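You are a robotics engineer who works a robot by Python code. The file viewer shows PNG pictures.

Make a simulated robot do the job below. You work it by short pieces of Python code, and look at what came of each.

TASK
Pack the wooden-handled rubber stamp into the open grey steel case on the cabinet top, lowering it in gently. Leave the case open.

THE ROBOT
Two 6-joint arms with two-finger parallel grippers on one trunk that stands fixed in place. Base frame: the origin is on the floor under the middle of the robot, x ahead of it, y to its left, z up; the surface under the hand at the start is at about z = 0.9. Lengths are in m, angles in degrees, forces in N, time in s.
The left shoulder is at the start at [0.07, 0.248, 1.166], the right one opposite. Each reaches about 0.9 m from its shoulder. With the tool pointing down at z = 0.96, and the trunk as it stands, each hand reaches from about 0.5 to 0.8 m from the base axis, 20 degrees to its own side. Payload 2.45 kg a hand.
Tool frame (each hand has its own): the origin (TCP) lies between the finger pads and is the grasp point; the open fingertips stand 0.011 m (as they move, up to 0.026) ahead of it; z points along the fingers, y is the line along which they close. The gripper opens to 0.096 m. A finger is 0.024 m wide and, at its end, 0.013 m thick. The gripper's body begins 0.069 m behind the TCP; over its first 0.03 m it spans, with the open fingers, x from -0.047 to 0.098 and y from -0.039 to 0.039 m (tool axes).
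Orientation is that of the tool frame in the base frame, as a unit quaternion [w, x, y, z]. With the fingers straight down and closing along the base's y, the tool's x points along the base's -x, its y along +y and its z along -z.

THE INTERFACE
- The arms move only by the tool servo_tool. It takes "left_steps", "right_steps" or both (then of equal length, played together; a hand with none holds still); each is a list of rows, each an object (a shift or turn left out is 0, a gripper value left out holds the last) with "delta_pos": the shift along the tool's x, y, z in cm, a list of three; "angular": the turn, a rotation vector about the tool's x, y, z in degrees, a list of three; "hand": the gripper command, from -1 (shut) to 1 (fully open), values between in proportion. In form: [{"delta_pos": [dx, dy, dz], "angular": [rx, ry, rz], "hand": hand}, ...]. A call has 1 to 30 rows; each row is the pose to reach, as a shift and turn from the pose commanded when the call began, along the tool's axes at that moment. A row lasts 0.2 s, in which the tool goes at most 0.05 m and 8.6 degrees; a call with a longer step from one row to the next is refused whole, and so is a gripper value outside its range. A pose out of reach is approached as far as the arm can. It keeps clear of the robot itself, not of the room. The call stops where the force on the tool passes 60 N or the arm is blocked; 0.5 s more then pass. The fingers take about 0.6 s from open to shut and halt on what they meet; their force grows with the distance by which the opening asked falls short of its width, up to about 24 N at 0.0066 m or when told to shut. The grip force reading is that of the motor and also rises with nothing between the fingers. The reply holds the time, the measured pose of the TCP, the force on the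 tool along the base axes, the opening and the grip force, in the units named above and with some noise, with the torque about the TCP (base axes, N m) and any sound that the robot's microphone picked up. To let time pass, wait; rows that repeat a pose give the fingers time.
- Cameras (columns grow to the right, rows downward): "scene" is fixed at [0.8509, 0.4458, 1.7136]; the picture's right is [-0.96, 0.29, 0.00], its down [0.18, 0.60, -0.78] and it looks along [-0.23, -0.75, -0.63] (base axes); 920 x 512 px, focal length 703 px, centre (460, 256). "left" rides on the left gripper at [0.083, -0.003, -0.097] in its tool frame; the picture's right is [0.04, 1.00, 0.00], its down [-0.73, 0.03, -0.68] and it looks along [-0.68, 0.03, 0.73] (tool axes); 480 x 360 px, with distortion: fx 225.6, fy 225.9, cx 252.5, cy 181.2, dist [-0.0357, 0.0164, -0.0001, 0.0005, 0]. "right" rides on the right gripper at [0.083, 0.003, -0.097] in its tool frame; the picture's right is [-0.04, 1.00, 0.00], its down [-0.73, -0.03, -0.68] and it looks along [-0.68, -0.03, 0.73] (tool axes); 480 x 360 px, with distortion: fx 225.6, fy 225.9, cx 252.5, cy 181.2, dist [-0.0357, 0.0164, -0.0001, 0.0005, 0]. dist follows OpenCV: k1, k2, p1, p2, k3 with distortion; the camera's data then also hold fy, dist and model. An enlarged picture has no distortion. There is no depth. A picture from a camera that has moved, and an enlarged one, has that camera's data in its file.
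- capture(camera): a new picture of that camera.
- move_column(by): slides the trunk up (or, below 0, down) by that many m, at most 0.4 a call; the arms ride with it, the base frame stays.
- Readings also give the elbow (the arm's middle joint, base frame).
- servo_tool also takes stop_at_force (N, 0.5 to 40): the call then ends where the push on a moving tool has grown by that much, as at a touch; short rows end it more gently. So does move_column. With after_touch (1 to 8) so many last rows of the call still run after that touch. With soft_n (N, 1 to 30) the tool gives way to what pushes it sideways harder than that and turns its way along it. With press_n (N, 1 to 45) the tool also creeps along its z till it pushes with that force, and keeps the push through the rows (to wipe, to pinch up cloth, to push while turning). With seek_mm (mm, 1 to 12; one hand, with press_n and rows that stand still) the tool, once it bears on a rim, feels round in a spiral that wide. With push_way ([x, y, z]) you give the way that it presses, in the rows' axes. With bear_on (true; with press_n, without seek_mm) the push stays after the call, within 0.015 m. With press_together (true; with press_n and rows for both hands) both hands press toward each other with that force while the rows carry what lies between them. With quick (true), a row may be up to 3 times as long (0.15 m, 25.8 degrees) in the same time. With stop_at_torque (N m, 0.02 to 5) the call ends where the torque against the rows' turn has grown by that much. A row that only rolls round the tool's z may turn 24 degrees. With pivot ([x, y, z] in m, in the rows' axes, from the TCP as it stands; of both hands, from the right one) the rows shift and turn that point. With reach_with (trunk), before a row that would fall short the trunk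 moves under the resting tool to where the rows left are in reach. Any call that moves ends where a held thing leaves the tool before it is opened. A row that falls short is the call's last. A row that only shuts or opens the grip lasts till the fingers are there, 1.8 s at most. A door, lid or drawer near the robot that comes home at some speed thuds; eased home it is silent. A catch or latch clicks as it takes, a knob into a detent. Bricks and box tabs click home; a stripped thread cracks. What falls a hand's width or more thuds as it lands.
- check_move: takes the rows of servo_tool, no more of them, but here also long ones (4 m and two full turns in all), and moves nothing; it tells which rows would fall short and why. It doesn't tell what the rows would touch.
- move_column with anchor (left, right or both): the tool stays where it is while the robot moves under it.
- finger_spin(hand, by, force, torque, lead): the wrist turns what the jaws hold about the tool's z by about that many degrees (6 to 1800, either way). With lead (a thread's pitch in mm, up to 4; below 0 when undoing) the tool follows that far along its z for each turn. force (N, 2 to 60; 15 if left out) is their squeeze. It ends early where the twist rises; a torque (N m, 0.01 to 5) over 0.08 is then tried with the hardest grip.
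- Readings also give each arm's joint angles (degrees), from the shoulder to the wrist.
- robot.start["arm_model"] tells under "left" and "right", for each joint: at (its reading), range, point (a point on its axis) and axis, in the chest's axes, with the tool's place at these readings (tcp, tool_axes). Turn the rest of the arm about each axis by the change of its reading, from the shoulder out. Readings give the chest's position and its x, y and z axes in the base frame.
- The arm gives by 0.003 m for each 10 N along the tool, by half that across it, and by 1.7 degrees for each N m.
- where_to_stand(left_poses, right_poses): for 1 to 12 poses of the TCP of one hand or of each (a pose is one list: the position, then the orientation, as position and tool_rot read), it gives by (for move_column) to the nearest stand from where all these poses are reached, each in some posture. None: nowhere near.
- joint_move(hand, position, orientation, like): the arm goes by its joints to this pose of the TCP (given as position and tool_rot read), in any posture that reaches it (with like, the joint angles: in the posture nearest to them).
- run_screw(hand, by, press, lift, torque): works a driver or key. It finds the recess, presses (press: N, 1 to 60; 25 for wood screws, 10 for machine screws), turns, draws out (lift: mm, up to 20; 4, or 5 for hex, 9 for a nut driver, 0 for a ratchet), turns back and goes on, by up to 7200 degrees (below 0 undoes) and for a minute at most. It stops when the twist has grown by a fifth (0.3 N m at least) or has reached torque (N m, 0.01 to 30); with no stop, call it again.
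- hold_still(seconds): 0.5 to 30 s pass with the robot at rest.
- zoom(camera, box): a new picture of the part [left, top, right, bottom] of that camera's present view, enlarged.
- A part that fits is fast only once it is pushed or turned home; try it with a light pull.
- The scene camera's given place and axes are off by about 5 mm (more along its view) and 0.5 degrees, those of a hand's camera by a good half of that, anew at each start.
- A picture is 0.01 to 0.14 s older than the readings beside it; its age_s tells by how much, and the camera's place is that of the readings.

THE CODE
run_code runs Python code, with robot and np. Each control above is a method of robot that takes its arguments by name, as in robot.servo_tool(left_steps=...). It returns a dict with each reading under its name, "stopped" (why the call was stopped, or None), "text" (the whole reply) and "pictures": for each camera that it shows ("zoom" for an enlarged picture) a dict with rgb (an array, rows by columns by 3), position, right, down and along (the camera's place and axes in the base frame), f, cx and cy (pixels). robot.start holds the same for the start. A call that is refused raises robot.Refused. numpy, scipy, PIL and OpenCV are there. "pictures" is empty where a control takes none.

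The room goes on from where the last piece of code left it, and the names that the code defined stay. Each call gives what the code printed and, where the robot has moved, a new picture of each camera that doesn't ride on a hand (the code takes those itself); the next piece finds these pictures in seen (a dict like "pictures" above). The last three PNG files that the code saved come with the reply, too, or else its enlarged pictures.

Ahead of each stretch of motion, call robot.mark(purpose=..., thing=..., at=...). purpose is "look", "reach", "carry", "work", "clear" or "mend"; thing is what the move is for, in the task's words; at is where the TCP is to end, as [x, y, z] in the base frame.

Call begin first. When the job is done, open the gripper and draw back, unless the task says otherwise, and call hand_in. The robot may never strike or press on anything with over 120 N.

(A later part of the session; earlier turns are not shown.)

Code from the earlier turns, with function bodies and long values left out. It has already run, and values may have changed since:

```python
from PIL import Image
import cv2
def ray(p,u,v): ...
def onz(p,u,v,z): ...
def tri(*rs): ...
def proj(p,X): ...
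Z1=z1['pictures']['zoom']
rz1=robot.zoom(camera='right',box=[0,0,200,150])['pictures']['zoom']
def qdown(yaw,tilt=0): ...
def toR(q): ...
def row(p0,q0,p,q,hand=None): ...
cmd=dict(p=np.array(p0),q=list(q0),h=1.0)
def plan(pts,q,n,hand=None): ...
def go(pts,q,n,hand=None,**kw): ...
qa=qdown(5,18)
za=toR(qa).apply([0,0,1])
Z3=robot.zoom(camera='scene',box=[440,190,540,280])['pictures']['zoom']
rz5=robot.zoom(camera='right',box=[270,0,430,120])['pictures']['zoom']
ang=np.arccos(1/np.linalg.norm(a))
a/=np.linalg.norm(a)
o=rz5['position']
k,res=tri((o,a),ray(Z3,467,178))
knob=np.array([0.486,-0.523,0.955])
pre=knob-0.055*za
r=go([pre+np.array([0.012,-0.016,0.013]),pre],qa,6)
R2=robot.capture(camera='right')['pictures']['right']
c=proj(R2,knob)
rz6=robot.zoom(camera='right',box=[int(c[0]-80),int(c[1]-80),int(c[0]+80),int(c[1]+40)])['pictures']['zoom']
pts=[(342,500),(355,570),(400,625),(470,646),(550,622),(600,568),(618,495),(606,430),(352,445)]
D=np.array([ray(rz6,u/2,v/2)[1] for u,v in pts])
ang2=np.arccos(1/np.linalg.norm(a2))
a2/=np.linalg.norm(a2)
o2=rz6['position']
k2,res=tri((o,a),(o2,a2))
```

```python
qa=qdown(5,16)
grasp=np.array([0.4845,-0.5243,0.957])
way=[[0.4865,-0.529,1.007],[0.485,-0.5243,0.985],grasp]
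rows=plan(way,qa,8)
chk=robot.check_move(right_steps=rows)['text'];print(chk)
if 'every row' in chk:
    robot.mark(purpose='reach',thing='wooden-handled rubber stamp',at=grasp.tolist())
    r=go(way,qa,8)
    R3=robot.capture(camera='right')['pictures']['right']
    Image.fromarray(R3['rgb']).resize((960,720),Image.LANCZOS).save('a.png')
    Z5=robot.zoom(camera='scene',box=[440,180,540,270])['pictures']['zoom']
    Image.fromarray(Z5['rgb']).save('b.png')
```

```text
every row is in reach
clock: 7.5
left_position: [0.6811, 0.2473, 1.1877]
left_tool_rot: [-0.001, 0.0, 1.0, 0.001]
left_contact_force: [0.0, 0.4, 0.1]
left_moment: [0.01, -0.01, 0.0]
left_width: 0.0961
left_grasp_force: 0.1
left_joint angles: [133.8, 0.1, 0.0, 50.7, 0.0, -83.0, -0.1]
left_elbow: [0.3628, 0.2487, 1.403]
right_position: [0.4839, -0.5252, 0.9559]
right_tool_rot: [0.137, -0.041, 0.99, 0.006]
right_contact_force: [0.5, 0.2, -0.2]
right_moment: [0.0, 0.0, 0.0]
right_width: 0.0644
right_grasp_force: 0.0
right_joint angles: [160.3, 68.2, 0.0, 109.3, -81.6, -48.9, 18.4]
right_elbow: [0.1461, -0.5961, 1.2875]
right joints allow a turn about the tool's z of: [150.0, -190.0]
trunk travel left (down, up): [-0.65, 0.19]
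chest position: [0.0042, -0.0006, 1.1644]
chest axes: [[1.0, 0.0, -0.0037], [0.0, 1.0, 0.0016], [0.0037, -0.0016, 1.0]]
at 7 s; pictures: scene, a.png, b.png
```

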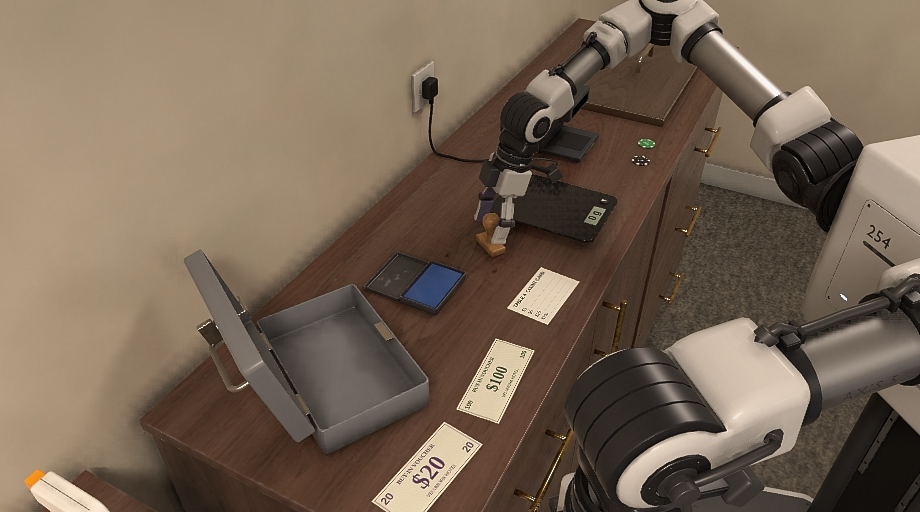

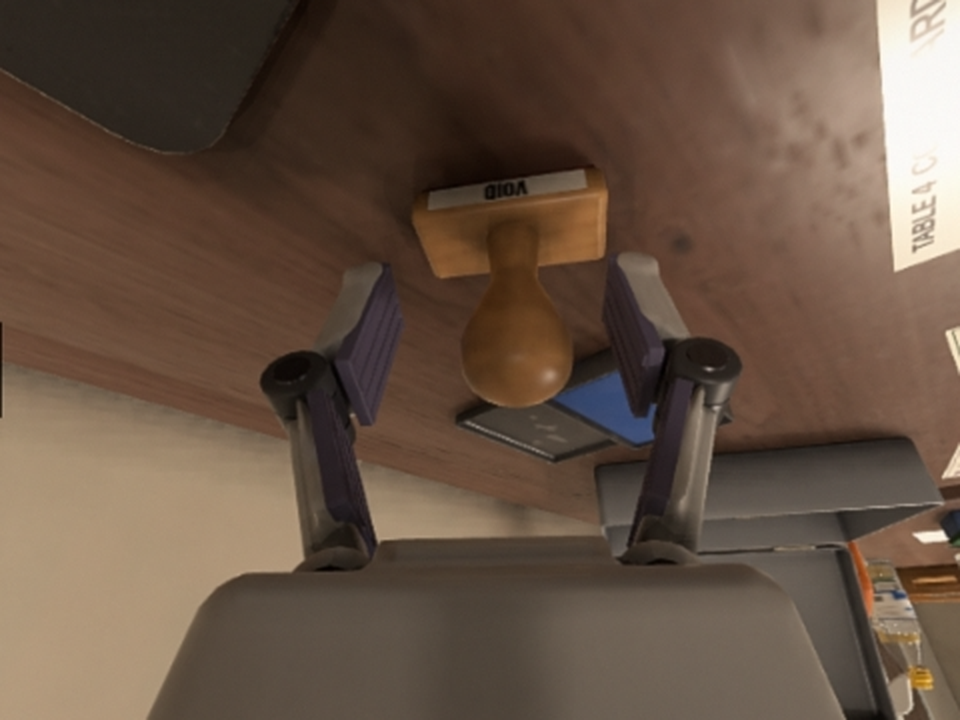

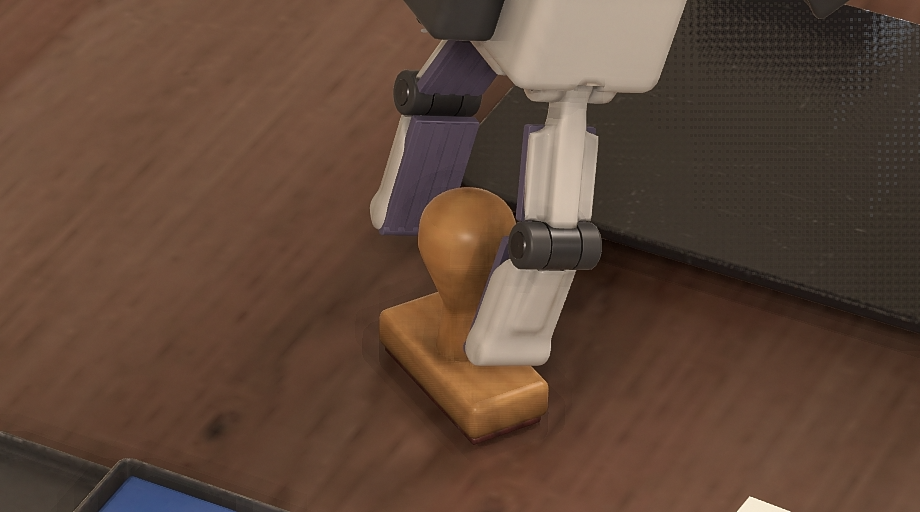

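```python
robot.mark(purpose='reach',thing='wooden-handled rubber stamp',at=[0.4843,-0.5223,0.957])
rows=[dict(delta_pos=[0,0.2,0],hand=h) for h in (0.05,-0.2,-0.45,-1,-1)]
r=robot.servo_tool(right_steps=rows);print(r['text'])
cmd['p']=cmd['p']+toR(cmd['q']).apply([0,0.002,0]);cmd['h']=-1
R4=robot.capture(camera='right')['pictures']['right']
Image.fromarray(R4['rgb']).resize((960,720),Image.LANCZOS).save('a.png')
Z6=robot.zoom(camera='scene',box=[440,180,540,270])['pictures']['zoom']
Image.fromarray(Z6['rgb']).save('b.png')
qb=qdown(8,16)
over=np.array([0.795,-0.298,1.035])
way=[cmd['p']+[0.003,0.002,0.035],[0.54,-0.485,1.04],[0.66,-0.39,1.055],over]
print(robot.check_move(right_steps=plan(way,qb,16)+[row(cmd['p'],cmd['q'],[0.795,-0.298,z],qb) for z in (1.0,0.97,0.95)])['text'])
```

```text
clock: 9.1
left_position: [0.6811, 0.2474, 1.1877]
left_tool_rot: [-0.001, 0.0, 1.0, 0.001]
left_contact_force: [0.3, 0.9, -0.4]
left_mean force: [0.16, -0.34, 0.06]
left_moment: [-0.02, 0.02, -0.03]
left_width: 0.0961
left_grasp_force: 0.0
left_joint angles: [133.8, 0.1, 0.0, 50.7, 0.0, -83.0, 0.0]
left_elbow: [0.3628, 0.2487, 1.403]
right_position: [0.4831, -0.5254, 0.9581]
right_tool_rot: [0.137, -0.041, 0.99, 0.007]
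right_contact_force: [-0.4, 0.5, 1.5]
right_mean force: [0.05, 0.34, 1.35]
right_moment: [-0.03, -0.06, 0.03]
right_width: 0.03
right_grasp_force: 23.5
right_joint angles: [160.3, 68.0, 0.0, 109.5, -81.4, -48.9, 18.5]
right_elbow: [0.1463, -0.5941, 1.2852]
right joints allow a turn about the tool's z of: [150.0, -190.0]
trunk travel left (down, up): [-0.65, 0.19]
chest position: [0.0041, -0.0004, 1.1644]
chest axes: [[1.0, 0.0, -0.0036], [0.0, 1.0, 0.0014], [0.0036, -0.0014, 1.0]]
every row is in reach
at 9 s; pictures: scene, a.png, b.png
```

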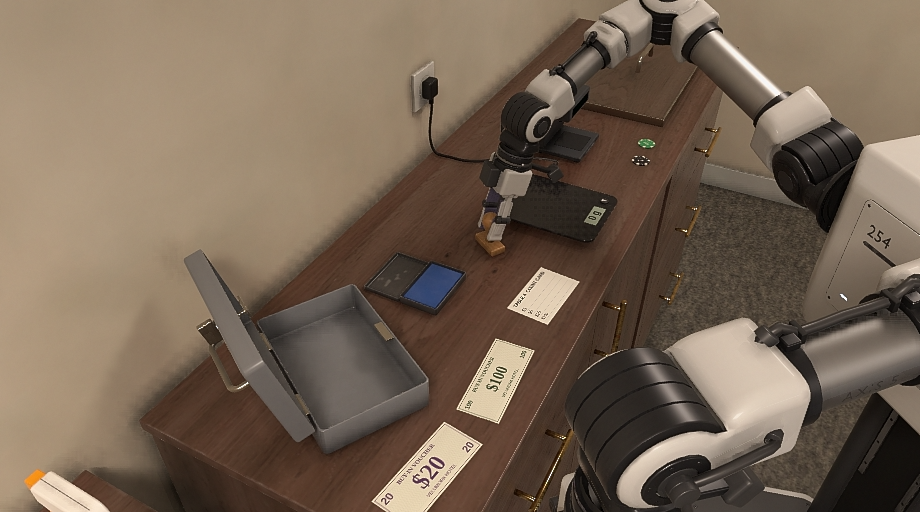

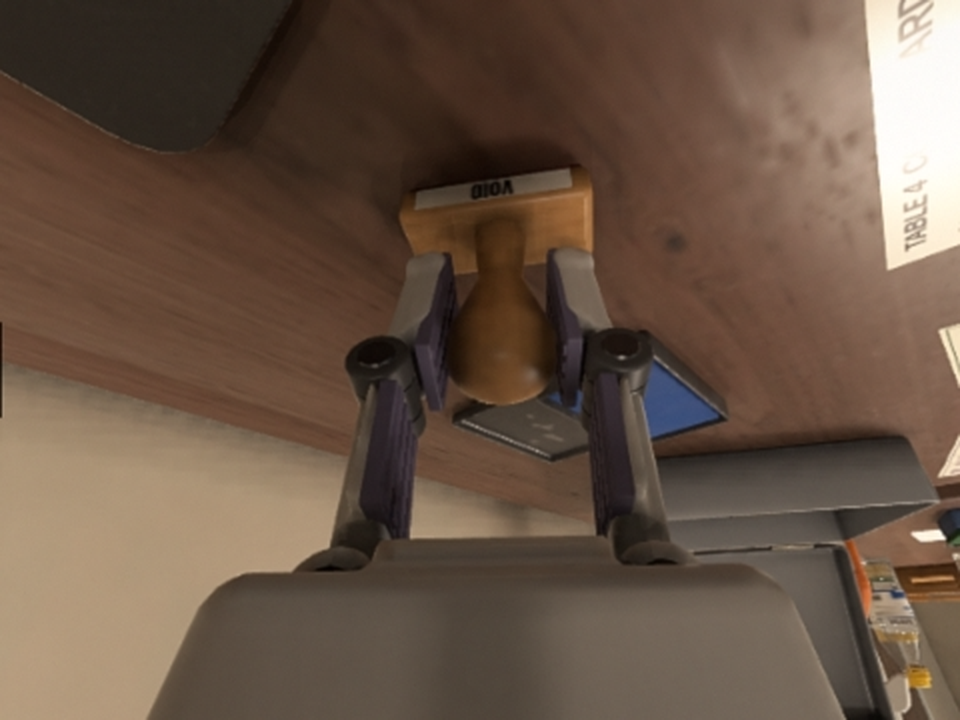

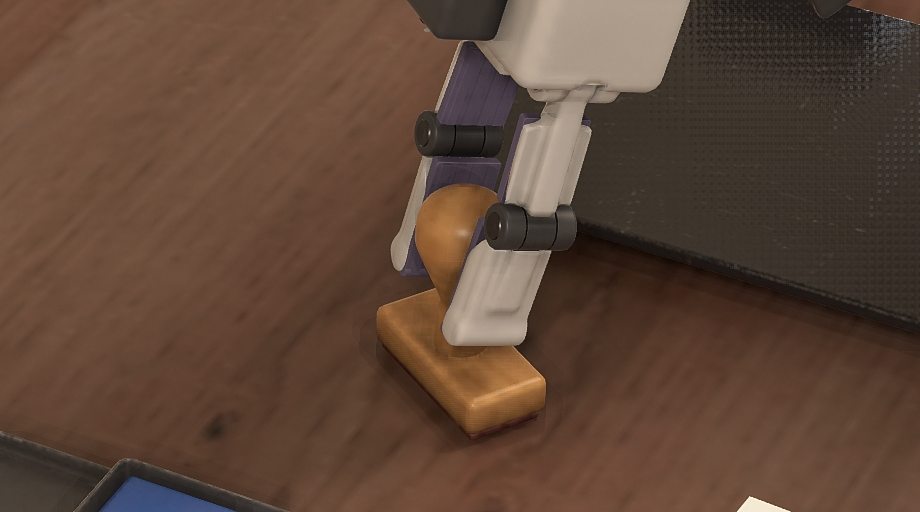

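```python
robot.mark(purpose='carry',thing='wooden-handled rubber stamp',at=[0.795,-0.298,0.959])
r=go(way,qb,16)
R5=robot.capture(camera='right')['pictures']['right']
Image.fromarray(R5['rgb']).resize((960,720),Image.LANCZOS).save('a.png')
Z7=robot.zoom(camera='scene',box=[170,200,490,470])['pictures']['zoom']
im=Z7['rgb'].copy()
for X in ([0.795,-0.298,0.902],):
    cv2.circle(im,tuple(int(v) for v in proj(Z7,X)),4,(255,0,0),-1)
Image.fromarray(im).save('b.png')
```

```text
clock: 13.3
left_position: [0.6805, 0.248, 1.1873]
left_tool_rot: [-0.001, 0.0, 1.0, 0.0]
left_contact_force: [-0.5, -0.2, 0.5]
left_moment: [-0.03, -0.01, 0.02]
left_width: 0.0961
left_grasp_force: 0.0
left_joint angles: [134.2, 0.0, 0.0, 51.3, 0.0, -82.8, 0.0]
left_elbow: [0.3617, 0.2499, 1.4044]
right_position: [0.7965, -0.3007, 1.0336]
right_tool_rot: [0.137, -0.066, 0.988, 0.008]
right_contact_force: [0.5, -0.1, 0.2]
right_moment: [0.01, 0.05, 0.0]
right_width: 0.03
right_grasp_force: 23.2
right_joint angles: [113.2, 5.3, 0.0, 37.7, 1.4, -59.7, -13.3]
right_elbow: [0.4241, -0.2819, 1.2869]
right joints allow a turn about the tool's z of: [180.0, -150.0]
trunk travel left (down, up): [-0.65, 0.19]
chest position: [0.006, -0.0015, 1.1656]
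chest axes: [[1.0, 0.0, -0.0053], [0.0, 1.0, 0.0003], [0.0053, -0.0003, 1.0]]
at 13 s; pictures: scene, a.png, b.png
```

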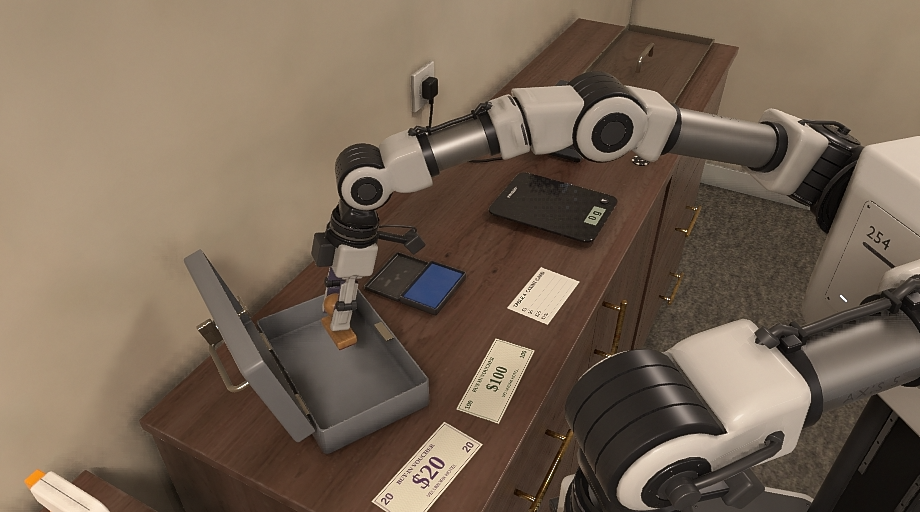

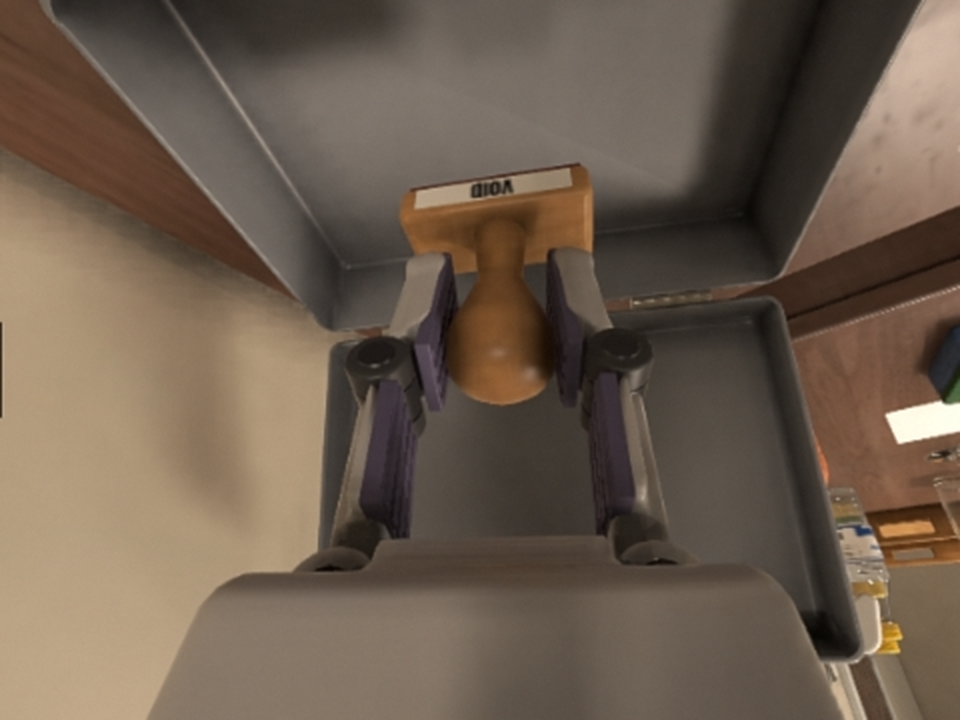

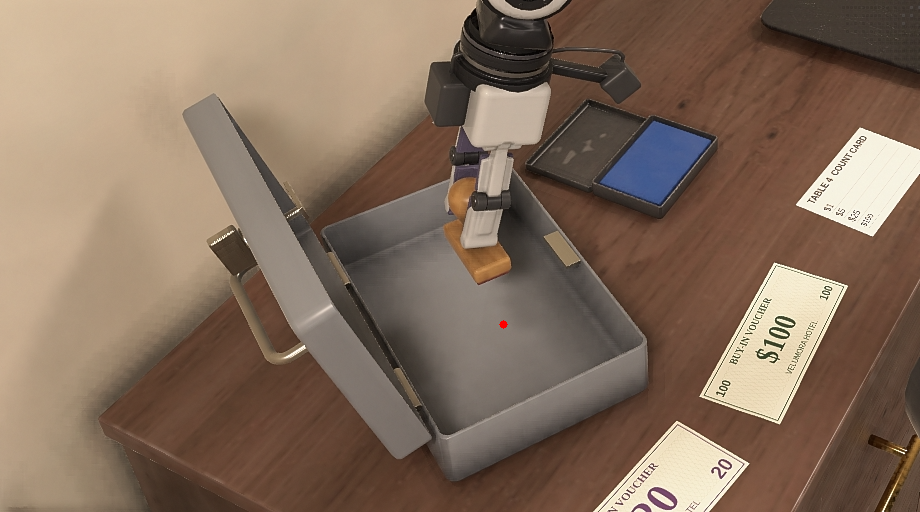

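```python
robot.mark(purpose='carry',thing='wooden-handled rubber stamp',at=[0.795,-0.298,0.959])
zs=list(np.arange(1.030,0.9699,-0.005))+[0.967]+list(np.arange(0.965,0.9519,-0.0015))
rows=[row(cmd['p'],cmd['q'],[0.795,-0.298,z],qb) for z in zs]
r=robot.servo_tool(right_steps=rows,stop_at_force=2.5);print(r['text'])
cmd['p']=np.array(r['right_position']);cmd['q']=list(r['right_tool_rot'])
R6=robot.capture(camera='right')['pictures']['right']
Image.fromarray(R6['rgb']).resize((960,720),Image.LANCZOS).save('a.png')
Z8=robot.zoom(camera='scene',box=[280,290,420,410])['pictures']['zoom']
Image.fromarray(Z8['rgb']).save('b.png')
```

```text
clock: 17.5
left_position: [0.6804, 0.2481, 1.1872]
left_tool_rot: [-0.001, 0.0, 1.0, 0.0]
left_contact_force: [0.1, -0.5, 1.0]
left_moment: [-0.02, 0.01, 0.02]
left_width: 0.0961
left_grasp_force: 0.1
left_joint angles: [134.2, 0.0, 0.0, 51.3, 0.0, -82.8, 0.0]
left_elbow: [0.3607, 0.2478, 1.4051]
right_position: [0.7955, -0.3008, 0.9613]
right_tool_rot: [0.137, -0.066, 0.988, 0.008]
right_contact_force: [1.3, -0.2, -0.1]
right_moment: [0.06, 0.01, 0.0]
right_width: 0.03
right_grasp_force: 23.4
right_joint angles: [108.5, 5.4, 0.0, 40.8, 2.1, -51.9, -14.1]
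right_elbow: [0.4336, -0.2809, 1.2539]
right joints allow a turn about the tool's z of: [180.0, -150.0]
trunk travel left (down, up): [-0.65, 0.19]
chest position: [0.0059, -0.0014, 1.1655]
chest axes: [[1.0, 0.0, -0.0051], [0.0, 1.0, 0.0001], [0.0051, -0.0001, 1.0]]
stopped in row 18 (right hand): the force on the tool changed by as much as was asked; the commanded pose now lies on the row's line, as far along as the tool got
at 17 s; pictures: scene, a.png, b.png
```

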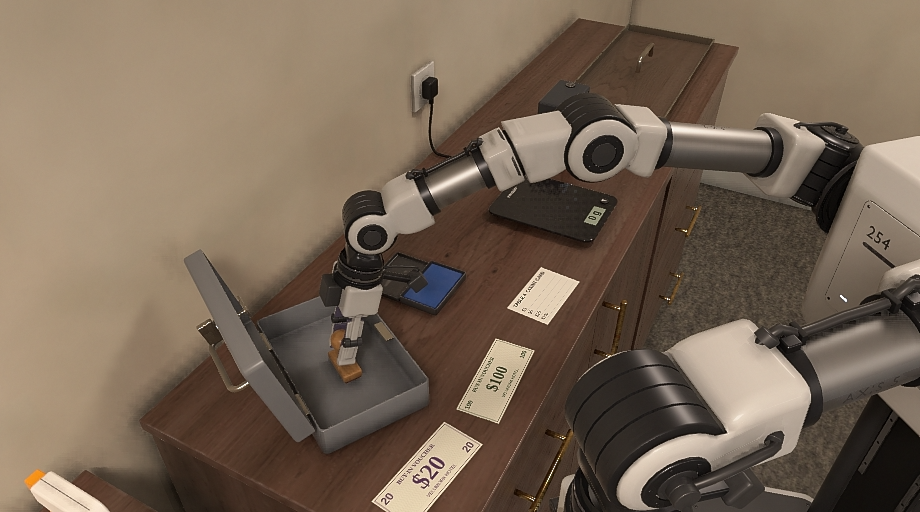

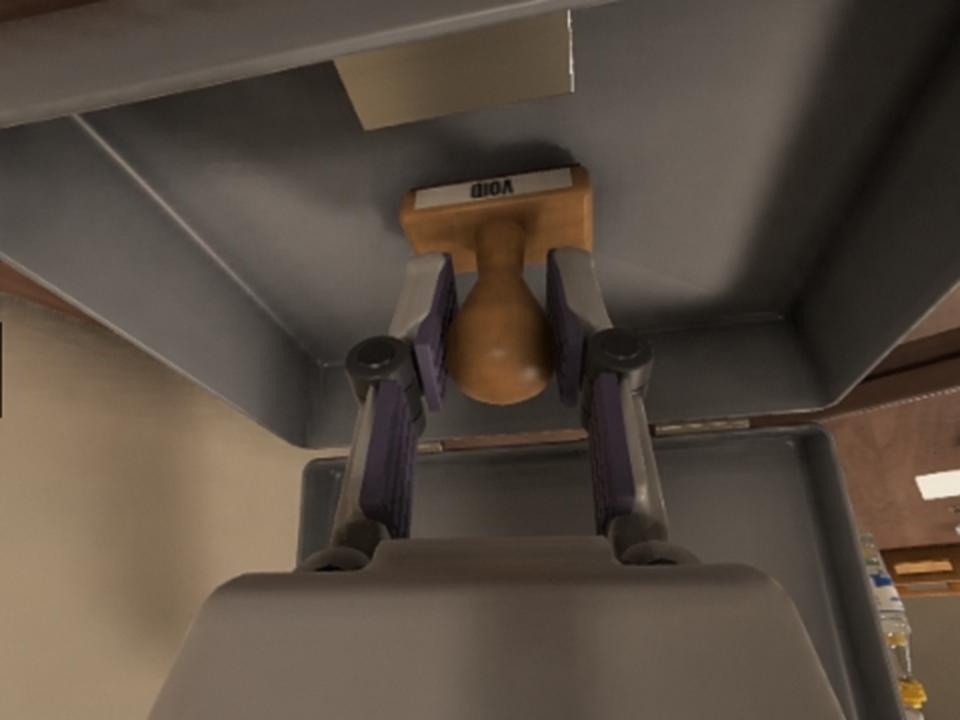

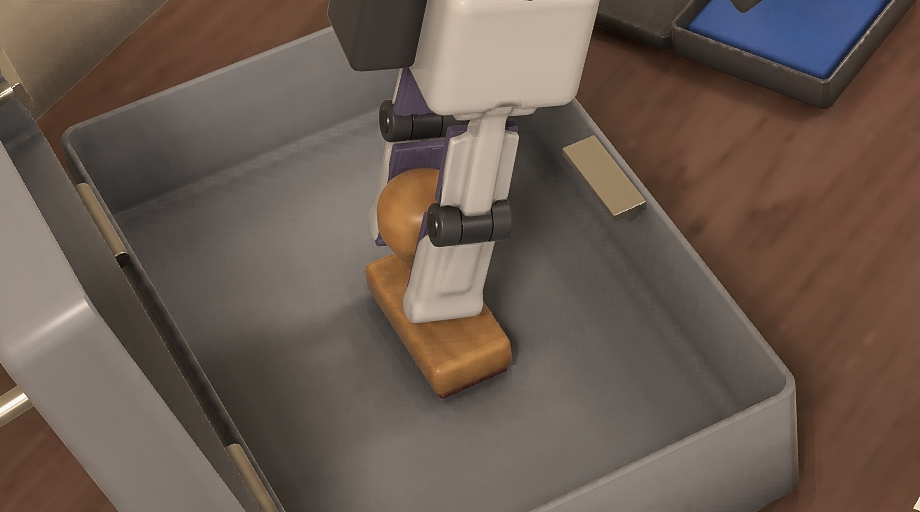

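```python
end=np.array([0.70,-0.295,1.11])
pts=[cmd['p']+[-0.008,-0.001,0.04],cmd['p']+[-0.035,0,0.095],end]
robot.mark(purpose='clear',thing='wooden-handled rubber stamp',at=end.tolist())
opn=[dict(hand=h) for h in (-0.3,0.0,0.35)]
cmd['h']=0.35
rows=opn+plan(pts,qb,9,hand=1.0)
chk=robot.check_move(right_steps=rows)['text'];print(chk)
if 'every row' in chk:
    r=robot.servo_tool(right_steps=rows);print(r['text'])
    R7=robot.capture(camera='right')['pictures']['right']
    Image.fromarray(R7['rgb']).resize((960,720),Image.LANCZOS).save('a.png')
    Z9=robot.zoom(camera='scene',box=[170,230,470,470])['pictures']['zoom']
    Image.fromarray(Z9['rgb']).save('b.png')
```

```text
every row is in reach
clock: 21.5
left_position: [0.6803, 0.2479, 1.1874]
left_tool_rot: [-0.001, 0.0, 1.0, 0.0]
left_contact_force: [-0.1, 0.0, -0.7]
left_moment: [0.02, 0.04, 0.0]
left_width: 0.0961
left_grasp_force: 0.1
left_joint angles: [134.1, 0.0, 0.0, 51.1, 0.0, -82.8, 0.0]
left_elbow: [0.3607, 0.2478, 1.4051]
right_position: [0.6986, -0.2956, 1.1116]
right_tool_rot: [0.138, -0.069, 0.988, 0.011]
right_contact_force: [0.1, 0.1, 1.1]
right_moment: [-0.02, 0.01, 0.0]
right_width: 0.0962
right_grasp_force: 0.1
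right_joint angles: [137.8, 6.4, 0.0, 73.7, -1.4, -48.2, -12.2]
right_elbow: [0.3427, -0.2879, 1.4201]
right joints allow a turn about the tool's z of: [180.0, -160.0]
trunk travel left (down, up): [-0.65, 0.19]
chest position: [0.0057, 0.0, 1.1656]
chest axes: [[1.0, 0.0, -0.0047], [0.0, 1.0, 0.0003], [0.0047, -0.0003, 1.0]]
at 22 s; pictures: scene, a.png, b.png
```

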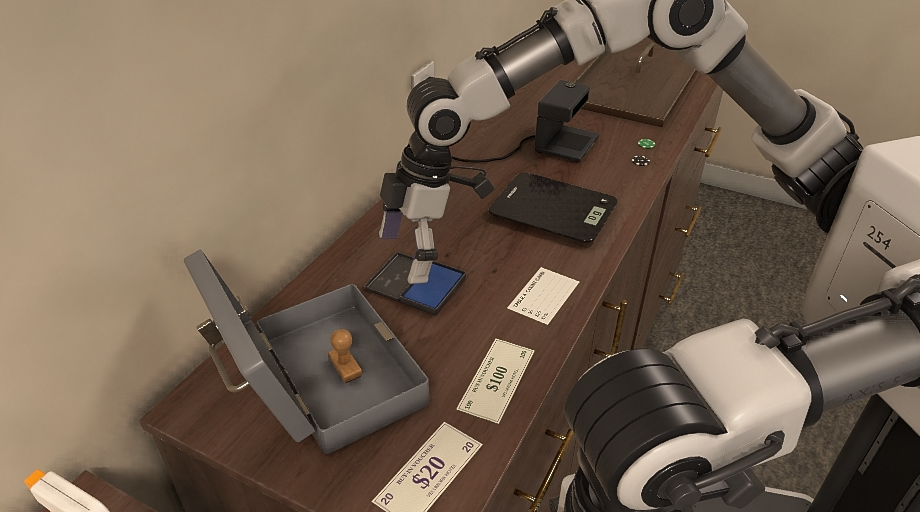

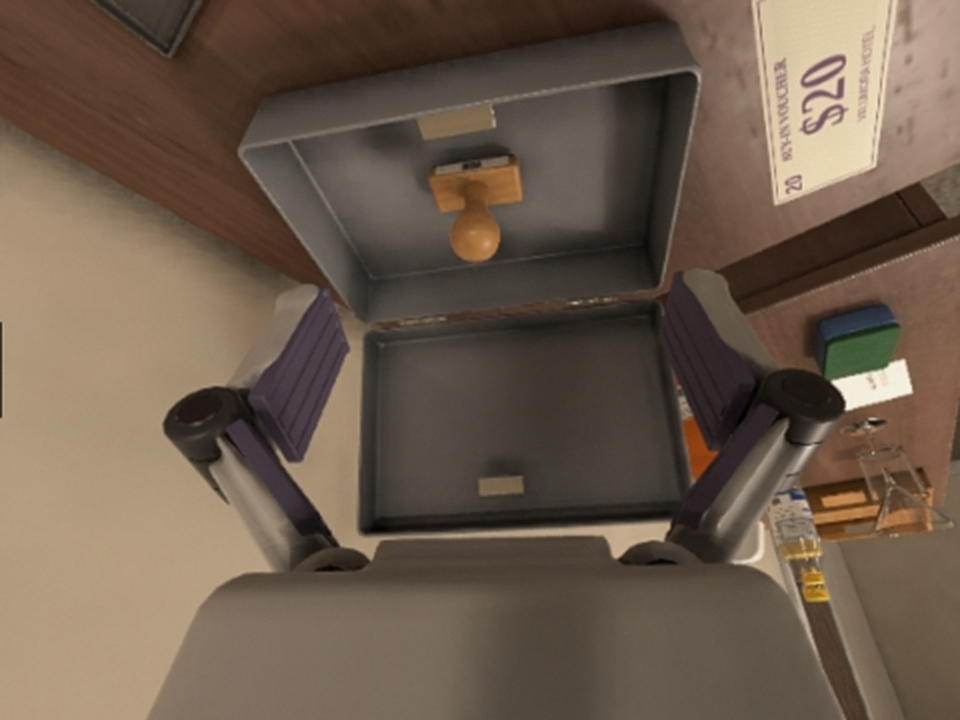

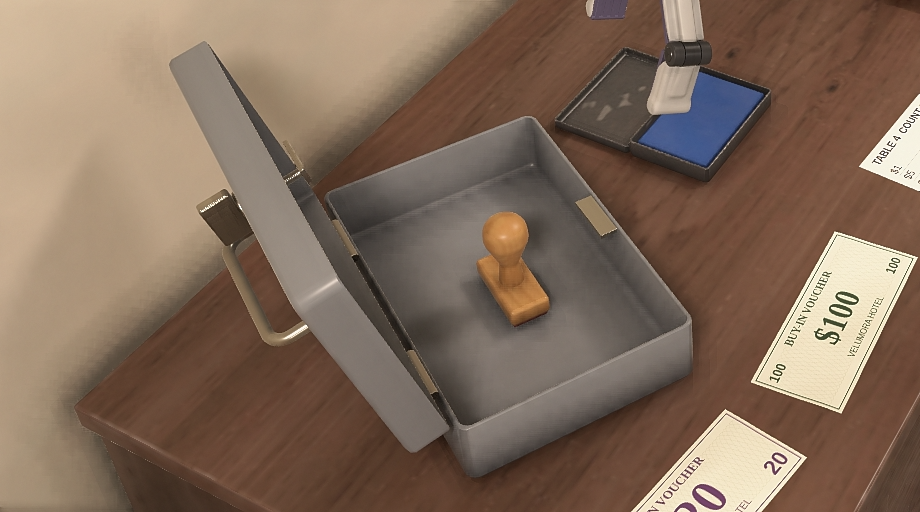

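Request:
hand_in()

```text
Handed in.
```

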